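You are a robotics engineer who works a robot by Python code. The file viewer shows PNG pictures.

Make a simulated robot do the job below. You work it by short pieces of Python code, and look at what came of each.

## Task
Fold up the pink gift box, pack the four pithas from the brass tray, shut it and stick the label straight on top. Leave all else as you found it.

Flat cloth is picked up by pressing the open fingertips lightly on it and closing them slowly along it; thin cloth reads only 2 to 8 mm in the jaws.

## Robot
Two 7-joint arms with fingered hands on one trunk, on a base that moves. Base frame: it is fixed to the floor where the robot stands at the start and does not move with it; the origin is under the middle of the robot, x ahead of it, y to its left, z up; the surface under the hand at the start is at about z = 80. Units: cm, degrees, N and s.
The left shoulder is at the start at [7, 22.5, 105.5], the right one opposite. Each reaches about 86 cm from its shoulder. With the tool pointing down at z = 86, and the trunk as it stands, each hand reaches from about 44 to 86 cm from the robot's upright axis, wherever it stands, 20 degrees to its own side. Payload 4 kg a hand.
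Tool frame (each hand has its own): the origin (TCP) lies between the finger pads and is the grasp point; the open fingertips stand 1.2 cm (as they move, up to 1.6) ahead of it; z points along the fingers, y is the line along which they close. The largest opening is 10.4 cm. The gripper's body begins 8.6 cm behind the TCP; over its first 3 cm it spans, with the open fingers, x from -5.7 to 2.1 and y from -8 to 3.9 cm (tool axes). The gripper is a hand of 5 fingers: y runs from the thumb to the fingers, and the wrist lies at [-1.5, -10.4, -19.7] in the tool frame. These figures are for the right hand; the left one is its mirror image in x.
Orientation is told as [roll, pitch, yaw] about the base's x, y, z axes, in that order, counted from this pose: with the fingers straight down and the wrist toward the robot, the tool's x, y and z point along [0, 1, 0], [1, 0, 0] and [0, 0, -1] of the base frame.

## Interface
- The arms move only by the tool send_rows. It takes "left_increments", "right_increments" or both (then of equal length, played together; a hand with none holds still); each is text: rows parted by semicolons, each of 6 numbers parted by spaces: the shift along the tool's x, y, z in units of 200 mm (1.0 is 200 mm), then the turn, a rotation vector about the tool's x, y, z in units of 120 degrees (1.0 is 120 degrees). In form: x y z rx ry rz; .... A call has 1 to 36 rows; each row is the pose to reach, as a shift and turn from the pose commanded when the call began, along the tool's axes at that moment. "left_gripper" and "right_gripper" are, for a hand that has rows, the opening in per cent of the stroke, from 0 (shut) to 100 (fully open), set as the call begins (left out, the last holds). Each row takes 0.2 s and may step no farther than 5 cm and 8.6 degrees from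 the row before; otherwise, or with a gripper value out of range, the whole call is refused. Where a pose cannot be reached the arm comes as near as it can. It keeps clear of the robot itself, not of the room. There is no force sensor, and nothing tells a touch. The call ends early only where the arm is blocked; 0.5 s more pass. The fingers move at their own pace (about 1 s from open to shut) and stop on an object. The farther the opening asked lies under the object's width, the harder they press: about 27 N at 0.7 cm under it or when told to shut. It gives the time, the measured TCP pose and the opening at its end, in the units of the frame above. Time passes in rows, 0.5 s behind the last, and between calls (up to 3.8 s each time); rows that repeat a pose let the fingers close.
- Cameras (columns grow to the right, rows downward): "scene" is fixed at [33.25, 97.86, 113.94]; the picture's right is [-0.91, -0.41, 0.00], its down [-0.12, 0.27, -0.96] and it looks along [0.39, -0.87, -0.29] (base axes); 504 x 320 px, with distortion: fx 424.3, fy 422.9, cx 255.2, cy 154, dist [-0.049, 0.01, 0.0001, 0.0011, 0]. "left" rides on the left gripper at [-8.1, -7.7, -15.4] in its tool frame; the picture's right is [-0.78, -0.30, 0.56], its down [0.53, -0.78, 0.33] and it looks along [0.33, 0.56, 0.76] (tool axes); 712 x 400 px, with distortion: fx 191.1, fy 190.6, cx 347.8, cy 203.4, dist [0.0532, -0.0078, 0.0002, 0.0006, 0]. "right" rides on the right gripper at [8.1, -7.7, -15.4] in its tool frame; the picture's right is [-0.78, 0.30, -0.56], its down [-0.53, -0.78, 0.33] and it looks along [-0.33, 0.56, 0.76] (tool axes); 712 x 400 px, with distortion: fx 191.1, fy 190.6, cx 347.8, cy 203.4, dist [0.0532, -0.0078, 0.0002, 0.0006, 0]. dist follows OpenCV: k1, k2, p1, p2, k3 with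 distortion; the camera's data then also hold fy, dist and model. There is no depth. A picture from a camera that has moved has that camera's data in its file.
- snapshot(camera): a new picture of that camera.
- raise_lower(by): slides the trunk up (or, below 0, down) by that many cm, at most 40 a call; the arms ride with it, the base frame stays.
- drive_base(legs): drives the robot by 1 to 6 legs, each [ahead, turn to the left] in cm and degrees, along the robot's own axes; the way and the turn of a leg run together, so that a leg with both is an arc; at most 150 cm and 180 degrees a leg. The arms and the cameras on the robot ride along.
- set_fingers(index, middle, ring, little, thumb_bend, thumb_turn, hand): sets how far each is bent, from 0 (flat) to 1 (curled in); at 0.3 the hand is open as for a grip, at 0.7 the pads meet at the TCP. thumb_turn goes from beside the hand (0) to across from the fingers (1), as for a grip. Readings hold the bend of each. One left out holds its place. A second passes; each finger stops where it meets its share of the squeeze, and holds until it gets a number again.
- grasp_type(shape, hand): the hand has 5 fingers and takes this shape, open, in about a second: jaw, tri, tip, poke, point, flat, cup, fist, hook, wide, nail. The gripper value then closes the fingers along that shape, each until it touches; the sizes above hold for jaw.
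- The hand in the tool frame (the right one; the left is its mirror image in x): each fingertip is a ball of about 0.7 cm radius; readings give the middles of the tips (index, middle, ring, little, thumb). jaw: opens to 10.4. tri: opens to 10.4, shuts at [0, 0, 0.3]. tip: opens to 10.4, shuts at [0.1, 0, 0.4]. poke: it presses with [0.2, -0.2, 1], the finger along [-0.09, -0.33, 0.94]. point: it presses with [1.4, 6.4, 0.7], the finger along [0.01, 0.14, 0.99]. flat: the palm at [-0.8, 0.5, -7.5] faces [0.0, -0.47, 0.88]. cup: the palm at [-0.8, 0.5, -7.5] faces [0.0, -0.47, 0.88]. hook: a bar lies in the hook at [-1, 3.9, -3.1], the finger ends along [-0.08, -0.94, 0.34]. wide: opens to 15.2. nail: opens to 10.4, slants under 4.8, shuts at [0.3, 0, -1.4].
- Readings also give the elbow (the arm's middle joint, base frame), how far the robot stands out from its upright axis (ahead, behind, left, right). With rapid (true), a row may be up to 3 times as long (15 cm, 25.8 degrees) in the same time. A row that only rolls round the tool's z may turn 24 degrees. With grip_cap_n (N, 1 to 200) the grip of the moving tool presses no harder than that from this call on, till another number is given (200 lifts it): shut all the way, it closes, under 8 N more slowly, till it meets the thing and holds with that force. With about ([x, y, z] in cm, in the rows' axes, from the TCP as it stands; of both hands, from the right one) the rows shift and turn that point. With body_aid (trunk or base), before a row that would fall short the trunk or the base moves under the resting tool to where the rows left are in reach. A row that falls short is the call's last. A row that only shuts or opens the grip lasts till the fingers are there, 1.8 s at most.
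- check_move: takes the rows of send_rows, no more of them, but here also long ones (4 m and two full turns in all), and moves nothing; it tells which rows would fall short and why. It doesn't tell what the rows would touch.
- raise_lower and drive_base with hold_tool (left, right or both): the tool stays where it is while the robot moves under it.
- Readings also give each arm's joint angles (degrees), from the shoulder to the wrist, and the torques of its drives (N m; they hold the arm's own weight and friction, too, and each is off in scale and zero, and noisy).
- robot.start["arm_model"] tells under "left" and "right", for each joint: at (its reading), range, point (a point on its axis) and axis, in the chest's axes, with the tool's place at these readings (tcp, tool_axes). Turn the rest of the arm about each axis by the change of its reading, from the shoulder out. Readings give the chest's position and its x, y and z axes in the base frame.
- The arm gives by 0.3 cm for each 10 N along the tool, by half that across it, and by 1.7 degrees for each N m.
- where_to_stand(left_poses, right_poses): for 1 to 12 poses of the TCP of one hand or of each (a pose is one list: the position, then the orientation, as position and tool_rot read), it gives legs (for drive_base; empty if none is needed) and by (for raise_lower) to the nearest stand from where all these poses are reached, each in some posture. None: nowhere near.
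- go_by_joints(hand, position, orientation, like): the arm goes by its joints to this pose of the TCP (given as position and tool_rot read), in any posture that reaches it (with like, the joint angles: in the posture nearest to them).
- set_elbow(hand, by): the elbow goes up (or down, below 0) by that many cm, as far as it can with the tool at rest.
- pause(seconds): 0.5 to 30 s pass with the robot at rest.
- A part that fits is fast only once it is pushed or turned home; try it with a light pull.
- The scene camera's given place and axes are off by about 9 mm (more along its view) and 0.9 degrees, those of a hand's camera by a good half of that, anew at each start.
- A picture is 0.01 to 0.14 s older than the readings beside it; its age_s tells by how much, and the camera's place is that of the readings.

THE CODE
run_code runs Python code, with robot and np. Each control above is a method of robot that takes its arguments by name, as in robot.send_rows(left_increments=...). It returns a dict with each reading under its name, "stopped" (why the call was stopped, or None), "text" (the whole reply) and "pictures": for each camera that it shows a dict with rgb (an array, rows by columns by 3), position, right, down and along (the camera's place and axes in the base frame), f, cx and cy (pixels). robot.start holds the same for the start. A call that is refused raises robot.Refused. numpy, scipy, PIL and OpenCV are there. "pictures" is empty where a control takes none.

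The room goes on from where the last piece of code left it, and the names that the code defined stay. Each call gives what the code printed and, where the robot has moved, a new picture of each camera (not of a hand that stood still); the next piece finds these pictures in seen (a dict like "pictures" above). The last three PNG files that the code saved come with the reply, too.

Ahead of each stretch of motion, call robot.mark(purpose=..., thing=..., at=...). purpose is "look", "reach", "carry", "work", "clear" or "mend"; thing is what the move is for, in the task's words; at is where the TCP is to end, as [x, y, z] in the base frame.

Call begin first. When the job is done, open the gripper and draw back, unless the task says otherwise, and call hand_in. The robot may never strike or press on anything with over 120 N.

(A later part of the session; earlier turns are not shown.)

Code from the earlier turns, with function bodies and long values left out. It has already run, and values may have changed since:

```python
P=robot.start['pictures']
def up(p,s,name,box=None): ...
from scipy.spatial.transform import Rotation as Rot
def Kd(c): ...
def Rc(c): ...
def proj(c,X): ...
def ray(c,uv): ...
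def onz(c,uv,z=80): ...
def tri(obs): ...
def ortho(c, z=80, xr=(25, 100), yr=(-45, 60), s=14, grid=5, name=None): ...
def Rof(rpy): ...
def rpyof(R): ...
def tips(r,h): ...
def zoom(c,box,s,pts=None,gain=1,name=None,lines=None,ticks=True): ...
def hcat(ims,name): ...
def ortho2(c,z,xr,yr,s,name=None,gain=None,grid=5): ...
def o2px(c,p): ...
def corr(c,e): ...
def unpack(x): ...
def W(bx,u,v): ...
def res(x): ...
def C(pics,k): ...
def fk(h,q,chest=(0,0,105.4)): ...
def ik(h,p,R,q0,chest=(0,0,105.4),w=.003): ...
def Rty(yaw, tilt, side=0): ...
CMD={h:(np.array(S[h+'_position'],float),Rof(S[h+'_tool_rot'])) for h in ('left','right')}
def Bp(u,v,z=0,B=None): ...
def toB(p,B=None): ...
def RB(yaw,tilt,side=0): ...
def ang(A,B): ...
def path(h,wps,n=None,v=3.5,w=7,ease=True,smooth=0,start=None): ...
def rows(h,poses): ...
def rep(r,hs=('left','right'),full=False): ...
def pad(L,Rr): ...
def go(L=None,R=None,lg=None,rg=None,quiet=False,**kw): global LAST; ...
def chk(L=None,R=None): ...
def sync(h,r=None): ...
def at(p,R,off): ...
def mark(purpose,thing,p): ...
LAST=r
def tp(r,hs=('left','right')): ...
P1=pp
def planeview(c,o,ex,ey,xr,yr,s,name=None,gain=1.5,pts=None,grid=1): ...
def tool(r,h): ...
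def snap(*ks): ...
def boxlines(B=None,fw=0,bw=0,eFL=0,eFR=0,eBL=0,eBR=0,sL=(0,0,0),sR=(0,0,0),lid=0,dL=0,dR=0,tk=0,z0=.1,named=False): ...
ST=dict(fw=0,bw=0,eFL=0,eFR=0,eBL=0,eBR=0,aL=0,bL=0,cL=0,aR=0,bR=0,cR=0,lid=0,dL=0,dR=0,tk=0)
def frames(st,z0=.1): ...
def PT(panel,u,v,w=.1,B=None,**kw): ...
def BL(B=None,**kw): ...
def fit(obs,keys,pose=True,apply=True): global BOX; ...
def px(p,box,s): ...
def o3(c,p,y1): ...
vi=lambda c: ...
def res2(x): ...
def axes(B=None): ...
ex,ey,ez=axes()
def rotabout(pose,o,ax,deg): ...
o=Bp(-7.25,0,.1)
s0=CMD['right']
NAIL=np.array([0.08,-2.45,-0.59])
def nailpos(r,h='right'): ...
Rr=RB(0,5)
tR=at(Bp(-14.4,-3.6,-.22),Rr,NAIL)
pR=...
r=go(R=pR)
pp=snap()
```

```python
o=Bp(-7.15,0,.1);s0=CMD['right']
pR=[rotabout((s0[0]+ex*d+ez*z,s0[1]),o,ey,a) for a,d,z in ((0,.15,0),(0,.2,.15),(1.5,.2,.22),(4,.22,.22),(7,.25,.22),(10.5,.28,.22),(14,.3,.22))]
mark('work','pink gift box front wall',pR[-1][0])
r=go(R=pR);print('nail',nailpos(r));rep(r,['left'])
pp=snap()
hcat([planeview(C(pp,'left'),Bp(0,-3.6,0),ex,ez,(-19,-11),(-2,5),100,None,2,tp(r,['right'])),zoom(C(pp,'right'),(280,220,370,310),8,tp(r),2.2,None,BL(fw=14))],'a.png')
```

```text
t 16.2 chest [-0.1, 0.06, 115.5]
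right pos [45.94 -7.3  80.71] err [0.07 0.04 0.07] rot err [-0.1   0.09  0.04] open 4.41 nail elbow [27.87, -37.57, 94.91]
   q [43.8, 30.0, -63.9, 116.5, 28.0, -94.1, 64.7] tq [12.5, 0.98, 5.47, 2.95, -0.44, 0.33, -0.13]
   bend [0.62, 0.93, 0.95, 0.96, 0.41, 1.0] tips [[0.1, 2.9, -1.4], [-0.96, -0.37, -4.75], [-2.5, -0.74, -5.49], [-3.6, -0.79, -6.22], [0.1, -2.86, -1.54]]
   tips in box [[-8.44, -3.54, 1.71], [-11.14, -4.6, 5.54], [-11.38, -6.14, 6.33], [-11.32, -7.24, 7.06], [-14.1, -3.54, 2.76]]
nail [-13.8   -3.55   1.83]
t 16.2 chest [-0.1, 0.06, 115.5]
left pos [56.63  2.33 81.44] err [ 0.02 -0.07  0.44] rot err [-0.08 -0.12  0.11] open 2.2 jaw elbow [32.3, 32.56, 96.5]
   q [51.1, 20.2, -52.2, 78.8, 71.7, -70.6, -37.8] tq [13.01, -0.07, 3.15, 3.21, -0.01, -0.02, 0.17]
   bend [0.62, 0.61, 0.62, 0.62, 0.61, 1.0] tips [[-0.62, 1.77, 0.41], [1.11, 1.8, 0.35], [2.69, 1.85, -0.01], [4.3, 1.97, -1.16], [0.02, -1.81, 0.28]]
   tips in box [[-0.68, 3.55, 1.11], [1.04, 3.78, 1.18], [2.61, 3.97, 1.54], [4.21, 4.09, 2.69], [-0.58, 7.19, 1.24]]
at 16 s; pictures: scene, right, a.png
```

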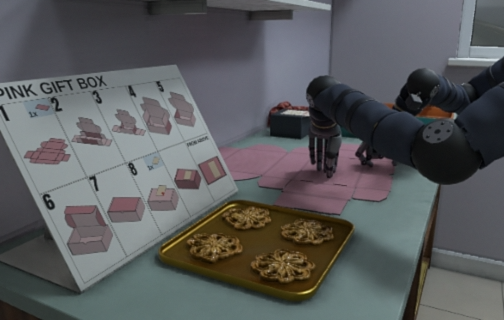

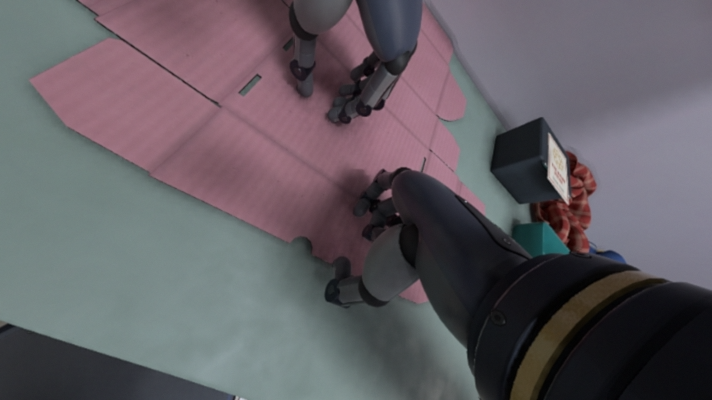

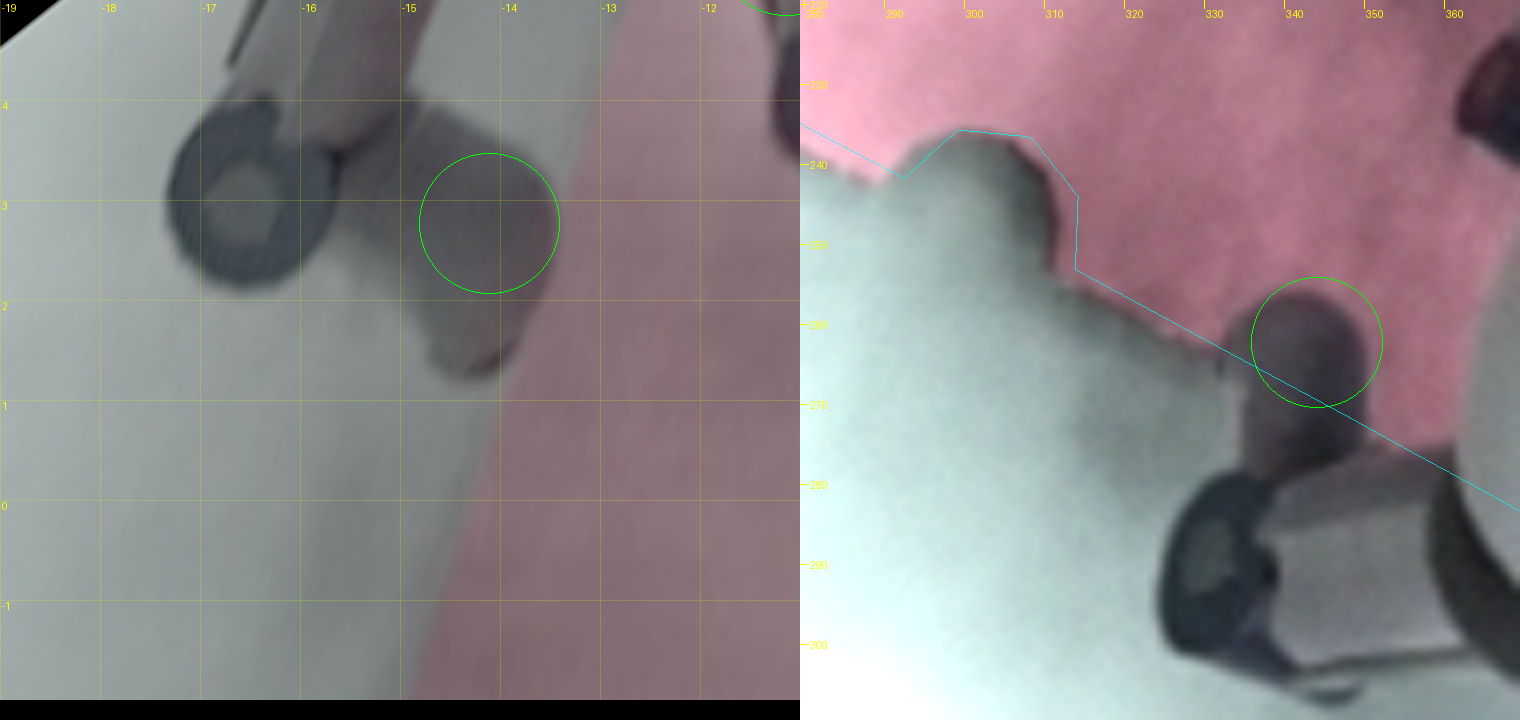

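```python
zoom(C(pp,'left'),(290,20,712,330),3.5,None,1.2,'a.png',BL())
zoom(C(pp,'right'),(0,20,440,320),3.5,None,1.2,'b.png',BL())
zoom(C(pp,'scene'),(300,140,420,225),10,None,1.3,'c.png',BL())
```

```text
at 16 s; pictures: a.png, b.png, c.png
```

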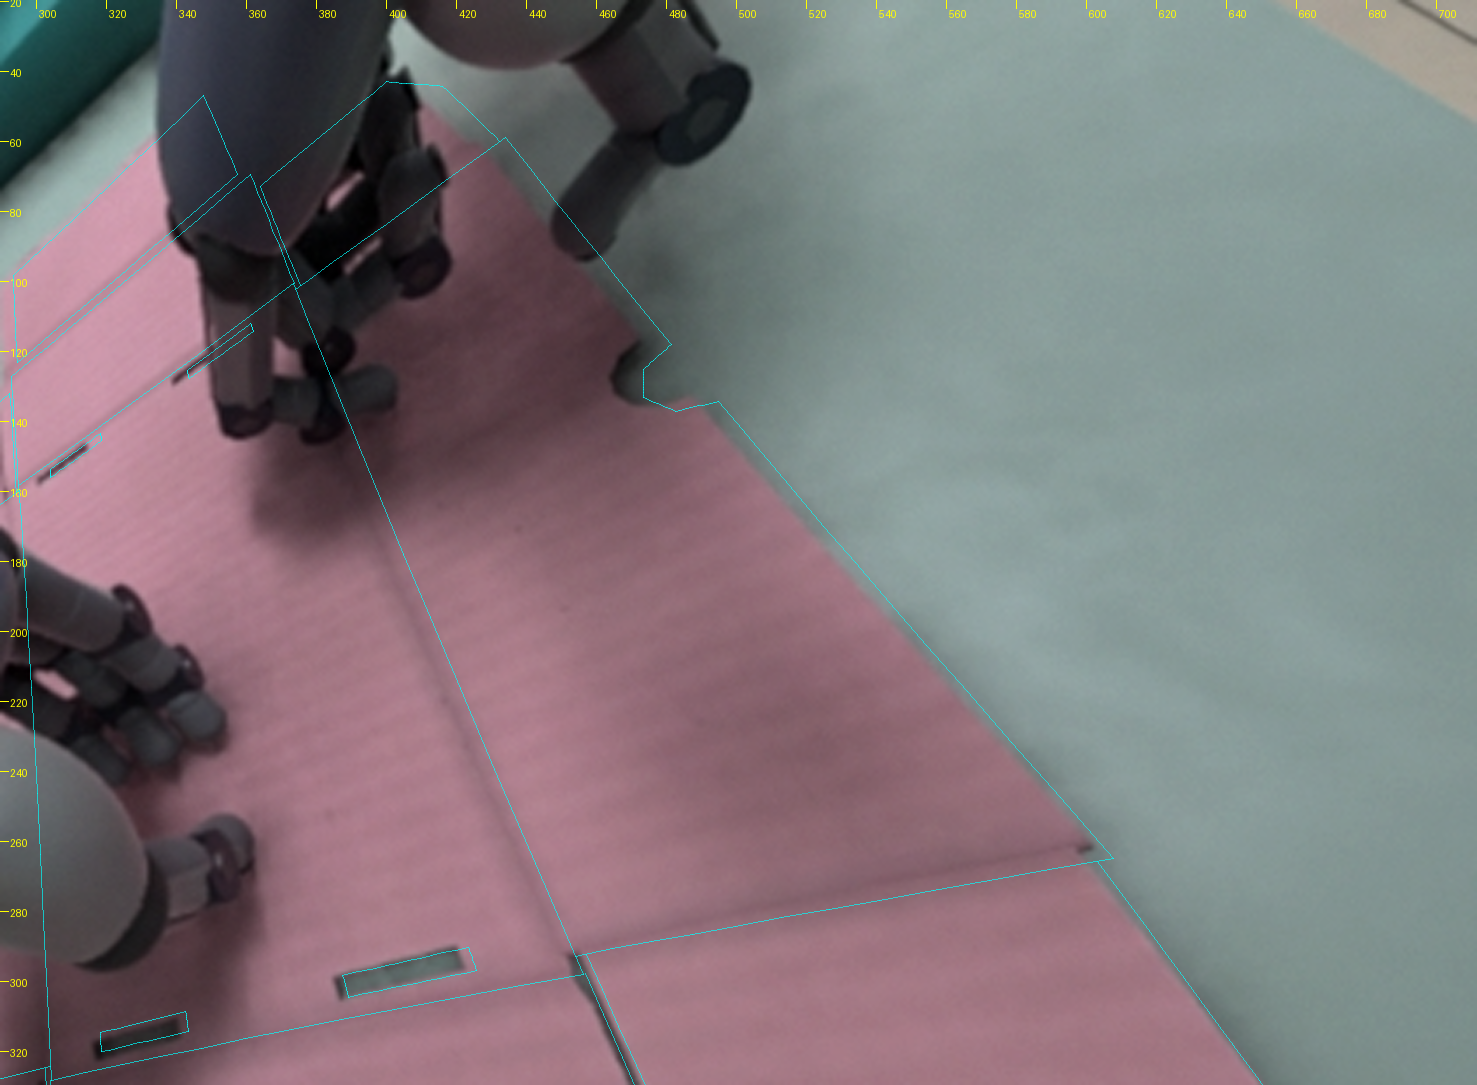

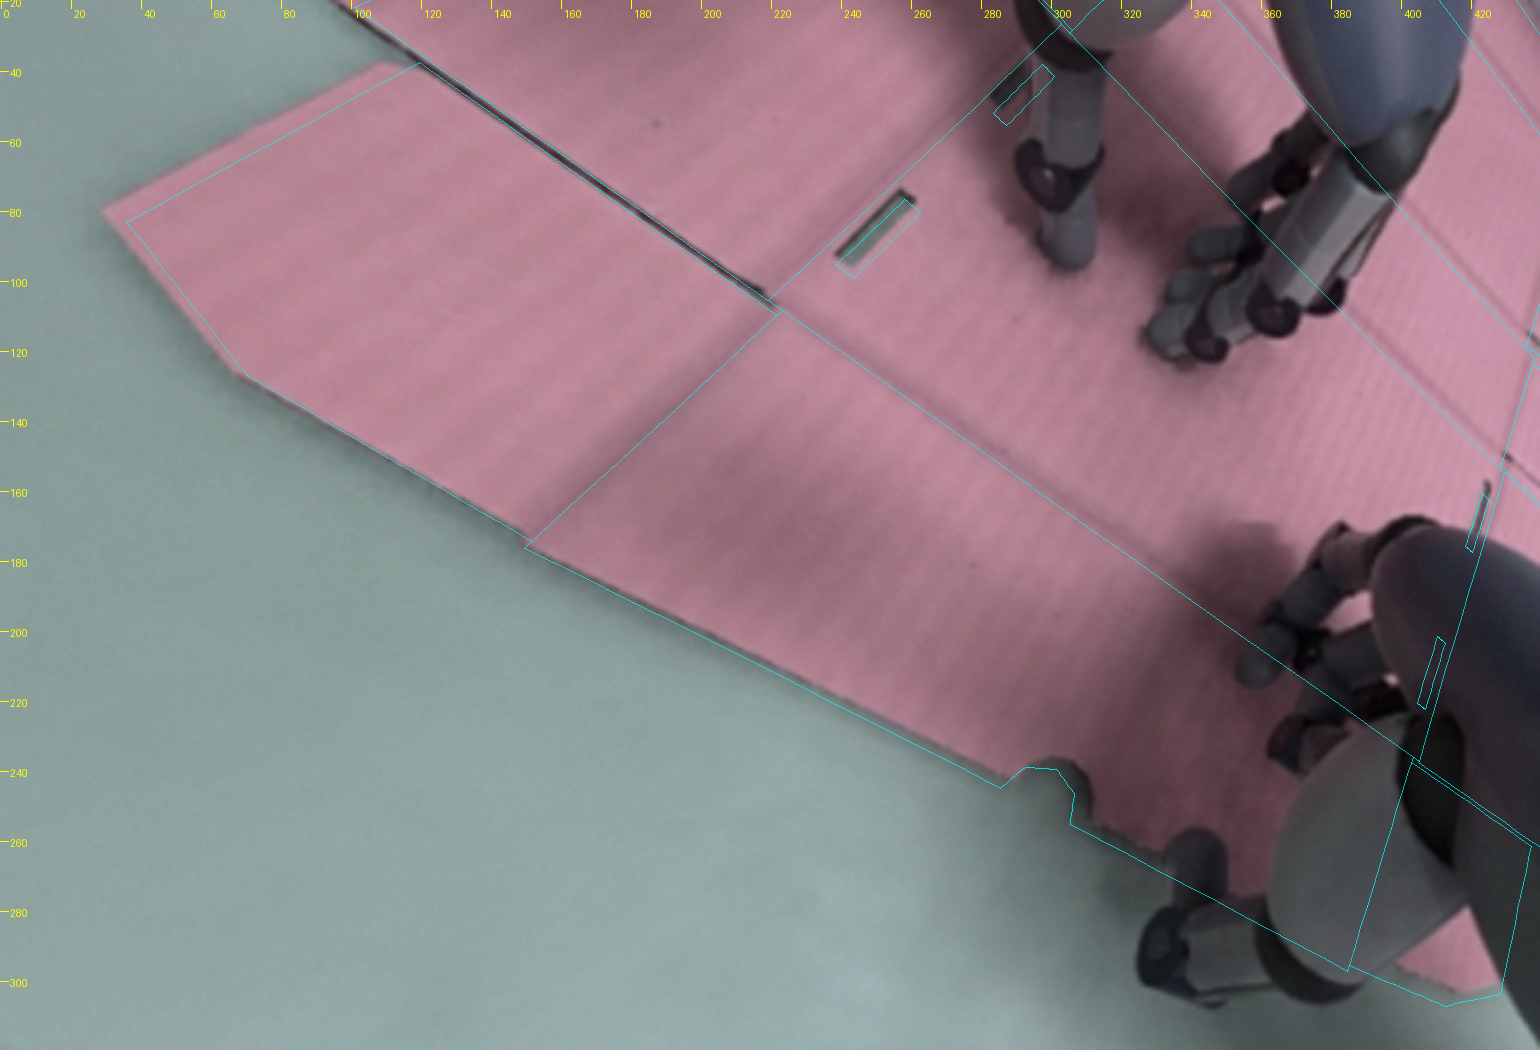

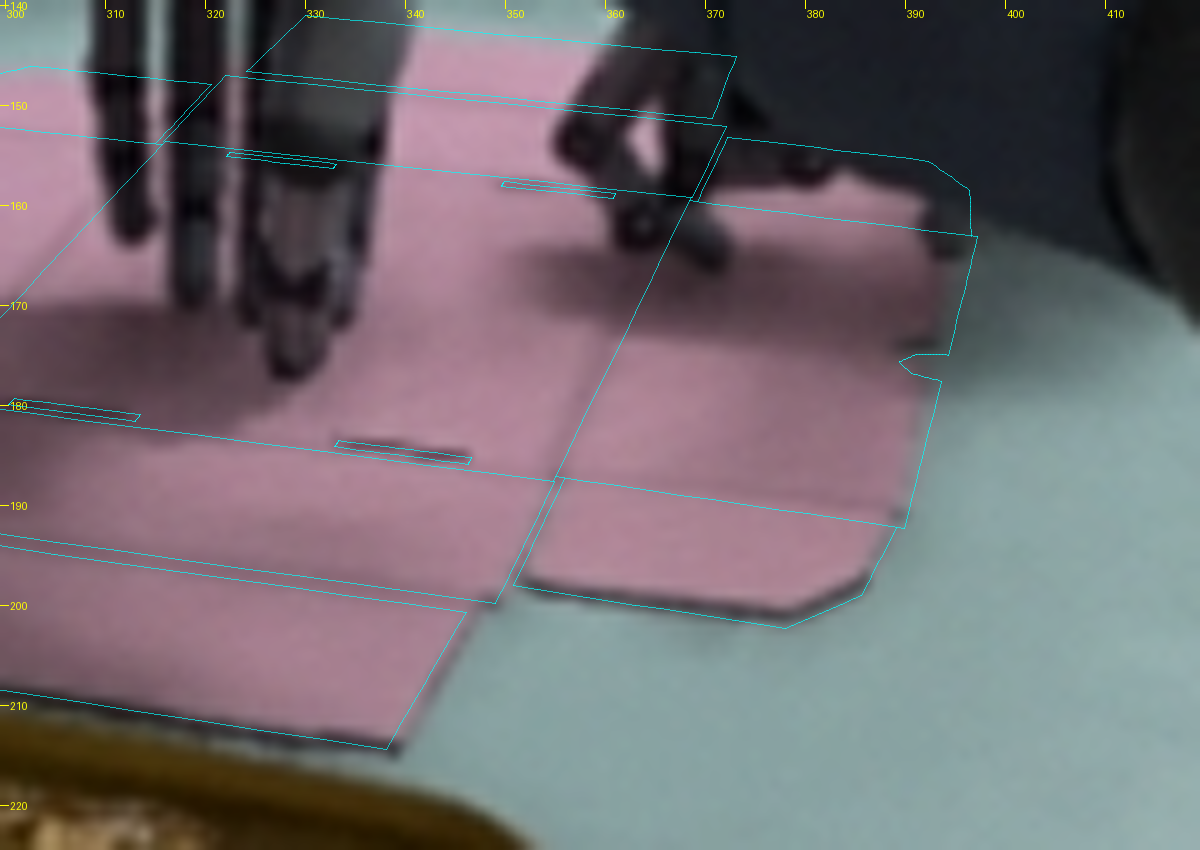

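```python
cl,cr,cs=C(pp,'left'),C(pp,'right'),C(pp,'scene')
T=.15
a=lambda p:px(p,(290,20),3.5);b=lambda p:px(p,(0,20),3.5);c=lambda p:px(p,(300,140),10)
fit([(cl,'base',(-3.8,11,T),a((399,972))),(cl,'base',(3.8,11,T),a((139,1038))),(cl,'base',(3.8,-11,T),a((64,462))),(cl,'fw',(-14.72,1.07,T),a((697,399))),(cl,'fw',(-14.72,-1.07,T),a((641,341))),(cl,'fw',(-14.72,11.35,T),a((1094,846))),
(cr,'base',(-3.8,11,T),b((876,229))),(cr,'fw',(-12.9,18.1,T),b((102,209))),(cr,'fw',(-14.23,15.57,T),b((236,373))),(cr,'fw',(-14.72,1.07,T),b((1006,778))),(cr,'fw',(-14.72,-1.07,T),b((1090,820))),(cs,'fw',(-14.23,15.57,T),c((793,610))),(cs,'fw',(-12.9,18.1,T),c((865,575)))],['fw'])
ex,ey,ez=axes()
BALL=np.array([0.08,-2.9,-1.46]);CT=BALL+np.array([0,.47,.55])
V0=-6
def scoop(phi,rad,tilt):
    return at(Bp(-7.25-rad*np.cos(np.radians(phi)),V0,.15+rad*np.sin(np.radians(phi))),RB(0,tilt),CT)
pR=path('right',[at(Bp(-15.8,V0,1.2),RB(0,0),NAIL),at(Bp(-15.6,V0,.2),RB(0,5),NAIL)],n=5)
pR+=[at(Bp(u,V0,z),RB(0,5),NAIL) for u,z in [(-15.5,-.05),(-15.3,-.1),(-15.0,-.1),(-14.75,-.1),(-14.5,-.1)]]
pS=[scoop(*x) for x in [(2.2,7.2,7),(4,7.15,12),(7,7.12,19),(11,7.1,27),(16,7.05,34),(23,7.0,38),(31,6.9,38),(40,6.8,36),(47,6.7,34),(50,6.65,33)]]
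print(toB(pR[-1][0]+pR[-1][1]@CT),toB(pS[0][0]+pS[0][1]@CT))
Rl=RB(-84,0)
pL=[(Bp(-.4,5.4,2.0),Rl),(Bp(-.3,5,2.3),Rl),(Bp(-.3,5,2.3),Rl),(Bp(-.3,5,1.9),Rl),(Bp(-.3,5,1.4),Rl),(Bp(-.3,5,1.05),Rl),(Bp(-.3,5,.95),Rl)]
chk(pL,pR+pS);
```

```text
box [57.6  -2.85 79.92  4.39] {'fw': np.float64(1.8)} res [[1.0, 2.1], [0.2, 2.1], [0.2, 1.3], [0.2, -1.1], [1.9, -1.1], [4.5, 1.3], [0.9, 0.6], [4.3, 0.6], [2.9, -0.7], [3.0, -0.2], [-0.1, -1.7], [7.1, -3.6], [-7.8, 3.6]]
[-14.51  -6.     0.22] [-14.44  -6.     0.43]
20 rows: every row is in reach
left fingertips at the last pose, as now bent (base frame): [[56.7, 0.4, 80.5], [58.4, 0.6, 80.5], [59.9, 0.8, 80.9], [61.5, 0.9, 82.1], [56.6, 3.9, 80.6]]
right fingertips at the last pose, as now bent (base frame): [[50.8, -9.3, 88.5], [46.3, -10.7, 89.5], [45.8, -12.3, 90.0], [45.4, -13.5, 90.5], [45.9, -9.7, 85.4]]
at 16 s; pictures: scene
```

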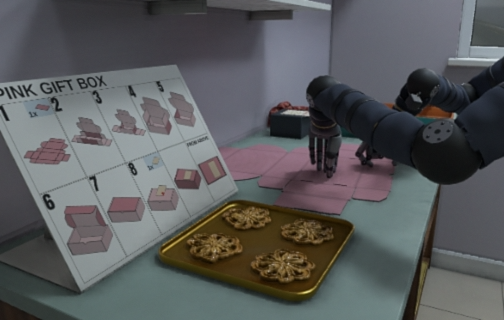

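```python
fit([(cl,'base',(-3.8,11,T),a((399,972))),(cl,'base',(3.8,11,T),a((139,1038))),(cl,'base',(3.8,-11,T),a((64,462))),(cl,'fw',(-14.72,1.07,T),a((697,399))),(cl,'fw',(-14.72,-1.07,T),a((641,341))),(cl,'fw',(-14.72,11.35,T),a((1094,846))),
(cr,'base',(-3.8,11,T),b((876,229))),(cr,'fw',(-12.9,18.1,T),b((102,209))),(cr,'fw',(-14.23,15.57,T),b((236,373))),(cr,'fw',(-14.72,1.07,T),b((1006,778))),(cr,'fw',(-14.72,-1.07,T),b((1090,820))),(cs,'fw',(-12.9,18.1,T),c((793,610))),(cs,'fw',(-14.23,15.57,T),c((865,575)))],['fw'])
ex,ey,ez=axes()
pR=path('right',[at(Bp(-15.8,V0,1.2),RB(0,0),NAIL),at(Bp(-15.6,V0,.2),RB(0,5),NAIL)],n=5)
pR+=[at(Bp(u,V0,z),RB(0,5),NAIL) for u,z in [(-15.5,-.05),(-15.3,-.1),(-15.0,-.1),(-14.75,-.1),(-14.5,-.1)]]
pS=[scoop(*x) for x in [(1.5,7.2,7),(3.5,7.15,12),(7,7.12,19),(11,7.1,27),(16,7.05,34),(23,7.0,38),(31,6.9,38),(40,6.8,36),(47,6.7,34),(50,6.65,33)]]
Rl=RB(-84,0)
pL=[(Bp(-.6,5.2,2.0),Rl),(Bp(-.5,5,2.3),Rl),(Bp(-.5,5,2.3),Rl),(Bp(-.5,5,1.9),Rl),(Bp(-.5,5,1.5),Rl),(Bp(-.5,5,1.25),Rl),(Bp(-.5,5,1.15),Rl)]
mark('mend','pink gift box front wall',pS[-1][0])
r=go(pL,pR+pS,lg=60);print('nail',nailpos(r))
```

```text
box [57.6  -2.85 79.92  4.41] {'fw': np.float64(1.9)} res [[1.1, 2.1], [0.2, 2.2], [0.2, 1.3], [0.2, -1.2], [1.9, -1.2], [4.8, 1.2], [0.8, 0.6], [3.9, 0.6], [2.6, -0.7], [3.0, -0.1], [-0.1, -1.7], [-0.5, 0.1], [-0.0, -0.1]]
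t 20.7 chest [-0.04, -0.15, 115.51]
left pos [56.83  2.   81.54] err [ 0.11 -0.1   0.47] rot err [-0.36 -0.27  0.19] open 6.29 jaw elbow [32.24, 31.91, 96.84]
   q [51.4, 19.7, -52.2, 78.1, 72.2, -70.8, -39.2] tq [13.06, -0.63, 2.86, 3.44, -0.01, -0.11, 0.17]
   bend [0.46, 0.46, 0.46, 0.46, 0.46, 1.0] tips [[-0.63, 3.84, 0.44], [1.07, 3.74, 0.36], [2.7, 3.88, -0.04], [4.26, 4.07, -1.17], [0.01, -3.91, 0.3]]
   tips in box [[-0.61, 1.0, 1.2], [1.07, 1.29, 1.29], [2.71, 1.33, 1.7], [4.27, 1.31, 2.83], [-0.81, 8.78, 1.29]]
right pos [49.02 -9.56 85.61] err [-0.08  0.04 -0.11] rot err [-0.08 -0.11  0.23] open 4.33 nail elbow [21.91, -42.44, 93.7]
   q [33.5, 40.8, -71.9, 129.1, -23.1, -77.4, 77.1] tq [9.16, 2.88, 5.39, 4.14, -0.9, 0.31, -0.18]
   bend [0.62, 0.93, 0.95, 0.96, 0.41, 1.0] tips [[0.1, 2.9, -1.4], [-0.96, -0.37, -4.75], [-2.5, -0.74, -5.49], [-3.6, -0.79, -6.22], [0.08, -2.99, -1.5]]
   tips in box [[-7.41, -5.92, 8.45], [-11.97, -7.0, 9.47], [-12.68, -8.54, 9.89], [-13.12, -9.64, 10.47], [-12.4, -5.97, 5.31]]
nail [-11.54  -5.96   4.83]
at 21 s; pictures: scene, right, left
```

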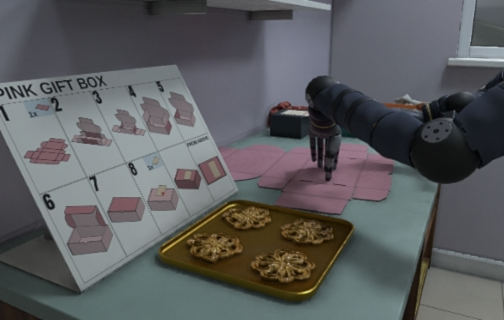

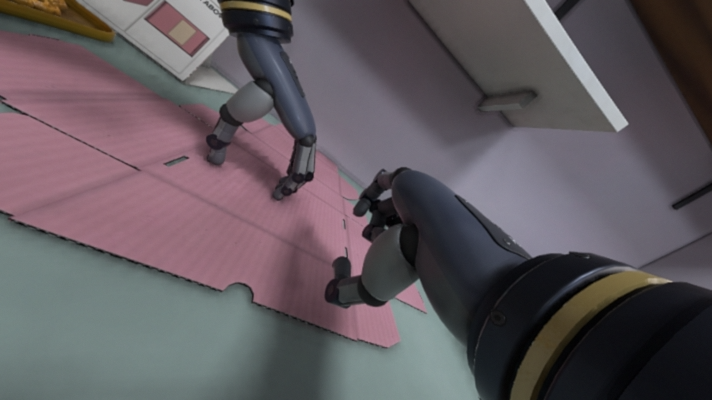

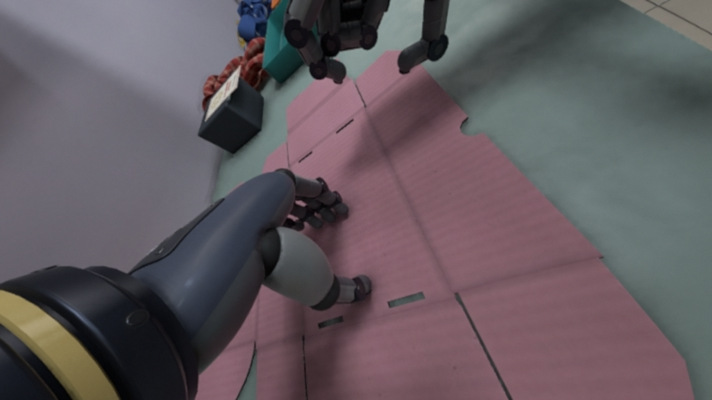

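```python
pp=dict(seen);r=LAST;P3=pp;r3=r
cl,cr,cs=C(pp,'left'),C(pp,'right'),C(pp,'scene')
p_,R_=tool(r,'left')
planeview(cr,Bp(-.7,0,0),-ey,ez,(-12,3),(-2,6),100,'a.png',1.6,tp(r,['left']))
hcat([ortho2(cl,80.07,(38,76),(-22,14),24),ortho2(cr,80.07,(38,76),(-22,14),24)],'b.png')
p_,R_=tool(r,'right')
planeview(cl,p_+R_[:,0]*.1,R_[:,1],-R_[:,2],(-8,8),(-2,7),90,'c.png',1.8,tp(r,['right']));print(R_.T@(cl['position']-p_))
```

```text
[17.28  5.78 -9.17]
at 21 s; pictures: a.png, b.png, c.png
```

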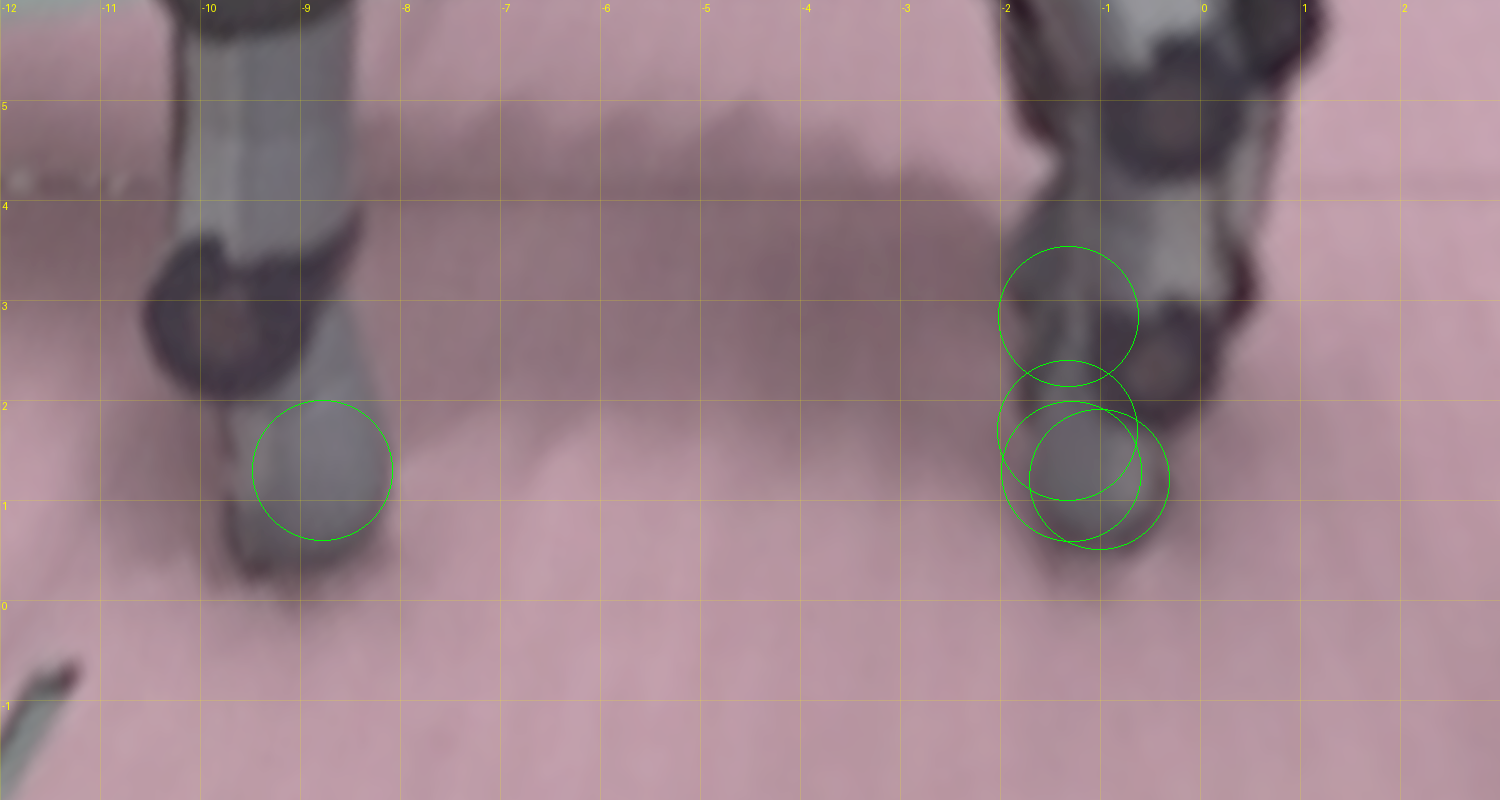

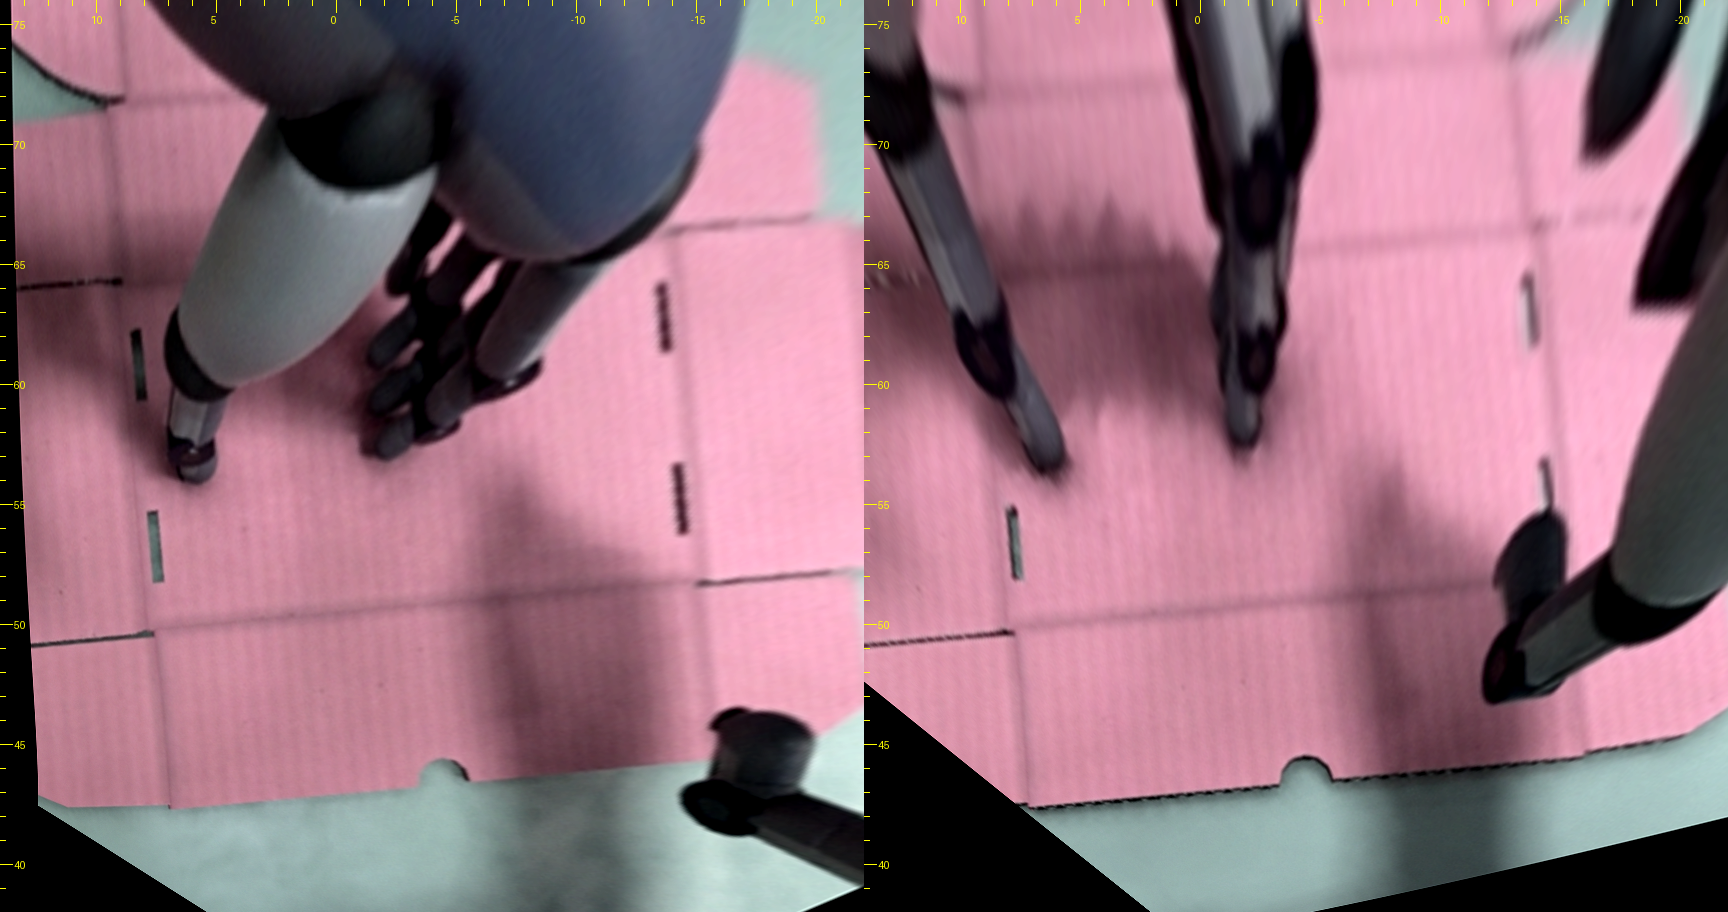

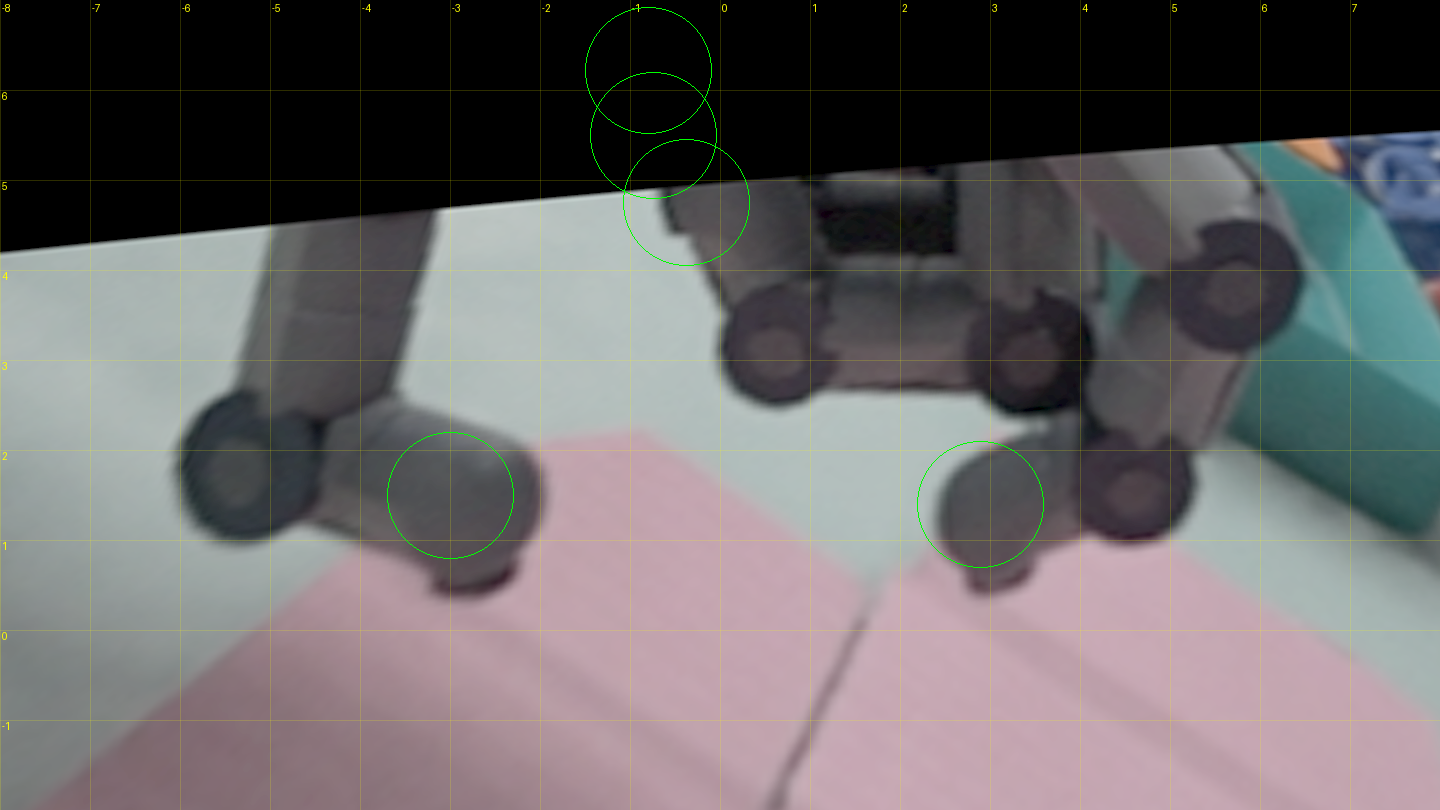

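```python
BOX=np.array([58.1,-3.02,79.92,5.2]);ST['fw']=0
c0=C(P,'right');c1=C(P1,'right')
ed=[onz(c0,(0,249),79.92),onz(c0,(200,319),79.92),onz(c0,(420,400),79.92),onz(C(P,'scene'),(402,318),79.92),onz(C(P,'left'),(380,399),79.92),onz(C(P,'left'),(711,346),79.92)]
print(np.array(ed))
ortho2(c0,79.92,(28,38),(-70,2),20,'a.png',gain=1.2);ortho2(c1,79.92,(28,38),(-30,10),36,'b.png',gain=1.2)
def carry(pose,B0,B1):
    Rz=Rot.from_euler('z',B1[3]-B0[3],degrees=True).as_matrix();return (B1[:3]+Rz@(pose[0]-B0[:3]),Rz@pose[1])
B1=np.array([55.0,-3.0,79.92,-1.85])
p0=(CMD['left'][0]+np.array([0,0,-.35]),CMD['left'][1])
pL=[(CMD['left'][0]+np.array([0,0,z]),CMD['left'][1]) for z in (-.05,-.2,-.35)]+path('left',[carry(p0,BOX,B1)],n=6,start=p0)
tR=at(Bp(-17.2,-6,2.2,B1),Rty(B1[3],15),BALL)
pR=path('right',[tR],n=9)
mark('work','pink gift box',pL[-1][0])
r=go(pL,pR,lg=90);BOX=B1;ex,ey,ez=axes()
pp=snap('left','right')
hcat([ortho2(C(pp,'left'),80.07,(36,72),(-22,14),24),ortho2(C(pp,'right'),80.07,(30,66),(-18,18),24)],'c.png')
```

```text
[[ 32.9   -0.44  79.92]
 [ 32.   -20.11  79.92]
 [ 30.8  -66.36  79.92]
 [ 34.6   50.14  79.92]
 [ 33.97  27.86  79.92]
 [ 33.02   1.57  79.92]]
t 23.0 chest [-0.03, -0.16, 115.52]
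left pos [54.44  2.04 81.4 ] err [ 0.18 -0.21  0.68] rot err [ 0.02 -0.4   0.24] open 9.09 jaw elbow [31.72, 33.1, 96.6]
   q [50.3, 21.0, -52.7, 81.3, 74.9, -73.3, -44.0] tq [11.14, 0.26, 2.31, 3.56, 0.08, -0.44, 0.13]
   bend [0.35, 0.35, 0.34, 0.35, 0.36, 0.99] tips [[-0.53, 5.14, 0.5], [1.17, 5.28, 0.34], [2.74, 5.51, 0.05], [4.29, 5.27, -1.72], [0.26, -4.85, 0.5]]
   tips in box [[-3.86, 0.25, 0.98], [-2.16, 0.06, 1.15], [-0.6, -0.21, 1.45], [0.94, -0.02, 3.23], [-2.79, 10.21, 0.98]]
right pos [40.78 -8.6  81.55] err [-0.01  0.02  0.09] rot err [ 0.1  -0.   -0.12] open 4.33 nail elbow [20.79, -39.39, 90.89]
   q [28.3, 34.3, -71.9, 134.2, -13.4, -96.3, 74.8] tq [8.1, 1.74, 3.36, 4.61, -0.89, 0.29, -0.28]
   bend [0.62, 0.93, 0.95, 0.96, 0.41, 1.0] tips [[0.1, 2.9, -1.4], [-0.96, -0.37, -4.75], [-2.5, -0.74, -5.49], [-3.6, -0.79, -6.22], [0.08, -2.99, -1.5]]
   tips in box [[-15.32, -4.2, 3.73], [-19.45, -4.75, 6.12], [-20.19, -6.21, 6.74], [-20.56, -7.27, 7.43], [-21.0, -3.5, 2.31]]
at 23 s; pictures: scene, right, left, a.png, b.png, c.png
```

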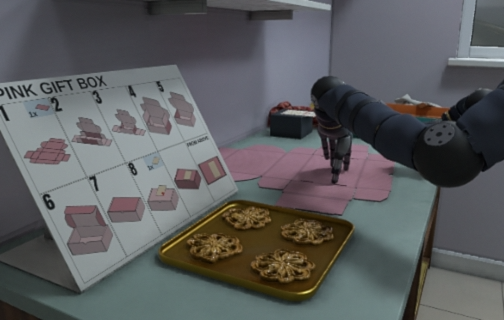

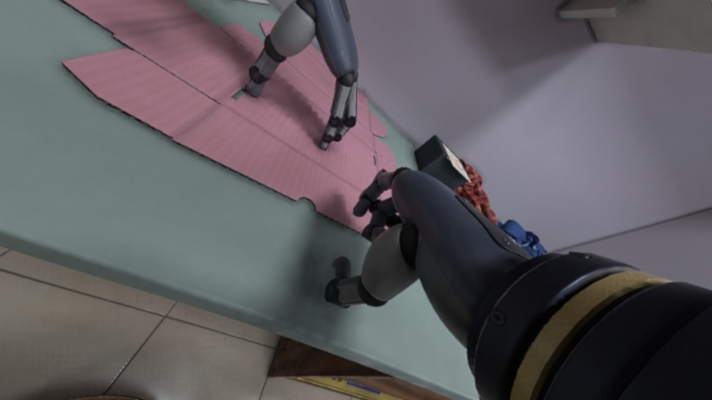

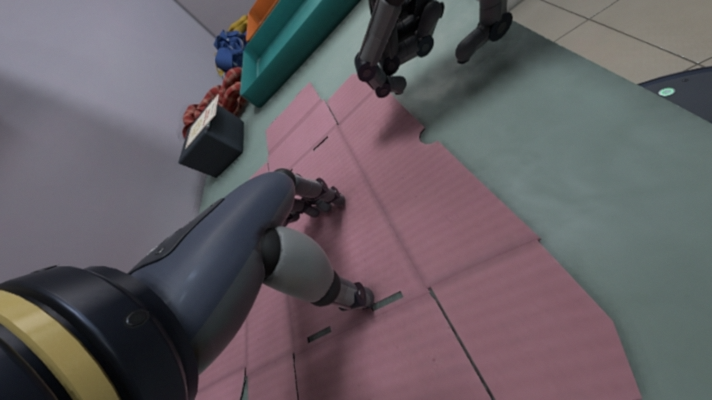

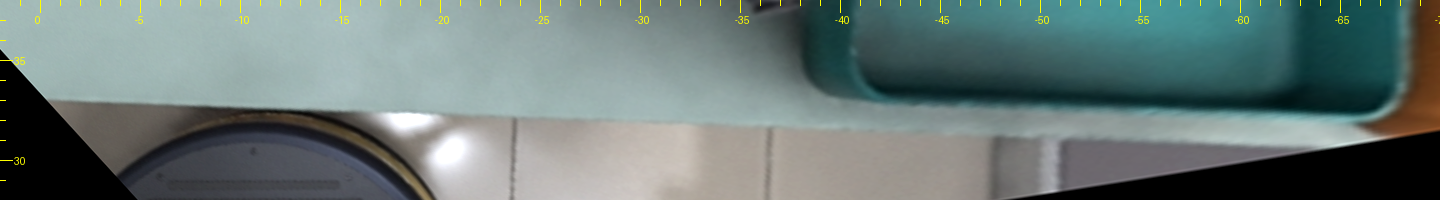

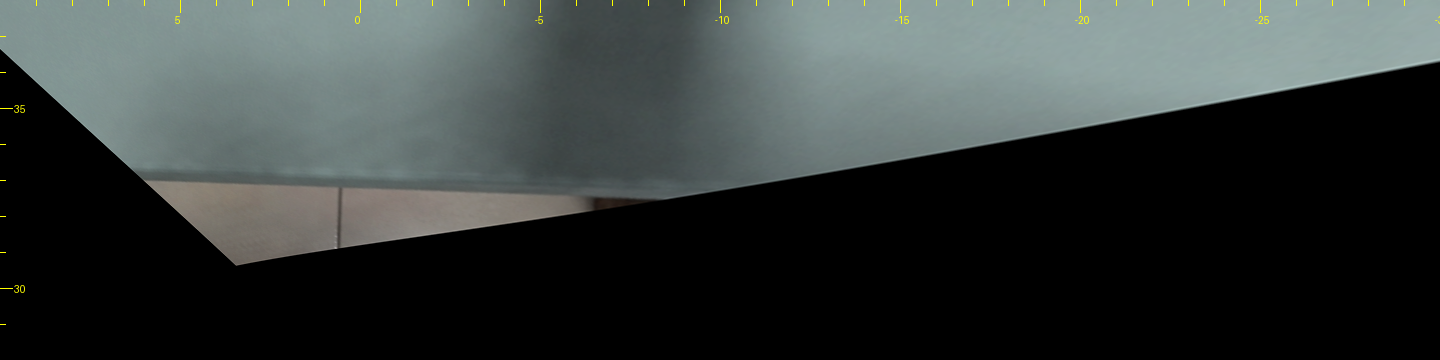

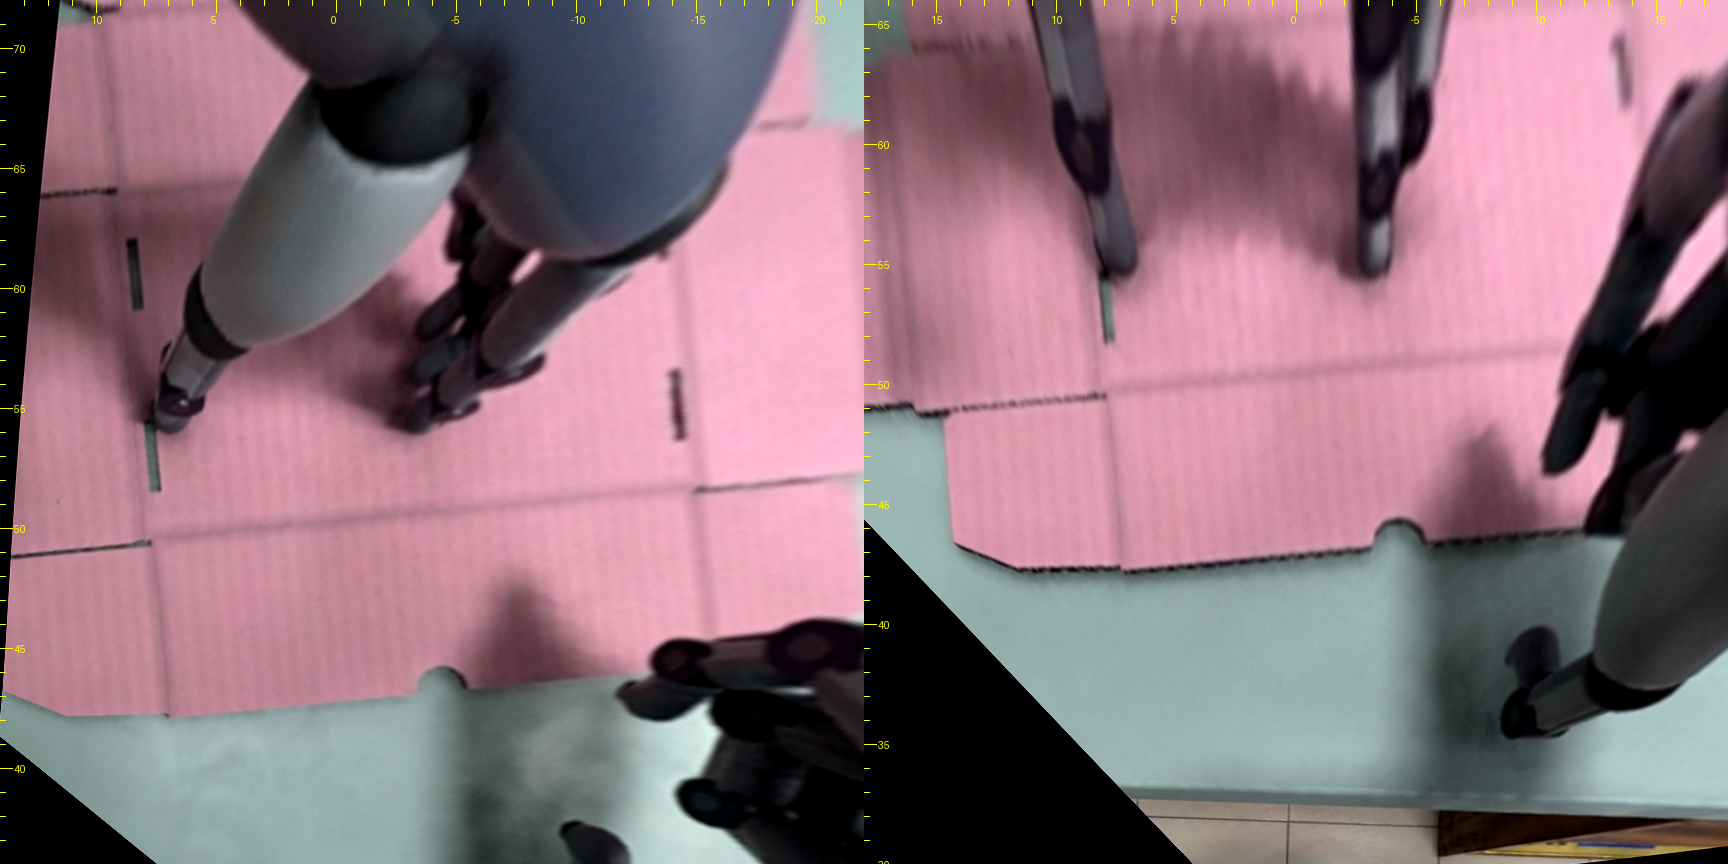

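```python
BOX=np.array([57.97,-2.98,79.92,5.3]);ex,ey,ez=axes()
IDX=np.array([0.1,2.9,-1.4]);LIDX=np.array([-.55,5.3,.45])
Rl=Rty(2,-5);Rr=Rty(2,-8)
tL=at(Bp(8.3,22.6,.72),Rl,LIDX);tR=at(Bp(8.3,-23,.65),Rr,IDX)
up_=lambda pose,z:(pose[0]+np.array([0,0,z]),pose[1])
pL=path('left',[up_((CMD['left'][0]+np.array([0,1.5,0]),CMD['left'][1]),2.8),up_(tL,2.5),up_(tL,.6)],n=16,smooth=.5,v=2.5)+[up_(tL,.25),tL]
pR=path('right',[up_(tR,3),up_(tR,.6)],n=16,smooth=.7,v=2.5)+[up_(tR,.25),tR]
mark('reach','pink gift box side flaps',tR[0])
chk(pL,pR)
r=go(pL,pR)
pp=snap('left','right')
hcat([zoom(C(pp,'left'),(270,130,440,300),5,tp(r),1.3,None,BL()),zoom(C(pp,'right'),(270,130,440,300),5,tp(r),1.3,None,BL())],'a.png')
```

```text
18 rows: every row is in reach
left fingertips at the last pose, as now bent (base frame): [[64.0, 20.3, 80.7], [64.1, 22.1, 80.9], [64.3, 23.7, 81.0], [64.1, 25.2, 82.9], [54.0, 20.7, 81.6]]
right fingertips at the last pose, as now bent (base frame): [[68.4, -25.1, 80.6], [65.6, -26.2, 84.3], [65.5, -27.8, 85.1], [65.5, -29.0, 85.9], [62.6, -25.3, 81.5]]
t 27.1 chest [0.05, 0.14, 115.57]
left pos [58.94 20.72 81.79] err [0.05 0.06 0.24] rot err [ 0.21 -0.19  0.08] open 9.57 jaw elbow [26.21, 40.42, 95.69]
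   q [40.7, 35.4, -43.5, 97.8, 30.7, -80.8, 41.9] tq [13.14, 2.47, 5.36, 4.03, -0.45, 0.44, 0.19]
   bend [0.33, 0.34, 0.34, 0.35, 0.33, 0.98] tips [[-0.59, 5.31, 0.45], [1.07, 5.46, 0.41], [2.74, 5.51, 0.05], [4.29, 5.27, -1.72], [-0.05, -5.51, 0.4]]
   tips in box [[8.37, 22.63, 0.98], [8.61, 24.28, 1.01], [8.79, 25.94, 1.37], [8.78, 27.49, 3.16], [-2.36, 23.77, 1.93]]
right pos [ 65.37 -25.28  79.74] err [0.07 0.04 0.15] rot err [ 0.01 -0.3   0.1 ] open 4.34 nail elbow [29.81, -40.81, 100.23]
   q [53.9, 36.6, -55.6, 75.7, 45.7, -66.8, 30.2] tq [14.78, 4.95, 6.16, 2.78, -0.19, 0.8, -0.14]
   bend [0.62, 0.93, 0.95, 0.96, 0.41, 1.0] tips [[0.1, 2.9, -1.4], [-0.96, -0.37, -4.75], [-2.5, -0.74, -5.49], [-3.6, -0.79, -6.22], [0.08, -2.99, -1.5]]
   tips in box [[8.37, -22.96, 0.82], [5.52, -23.86, 4.58], [5.17, -25.38, 5.36], [5.16, -26.49, 6.09], [2.56, -22.65, 1.71]]
at 27 s; pictures: scene, right, left, a.png
```

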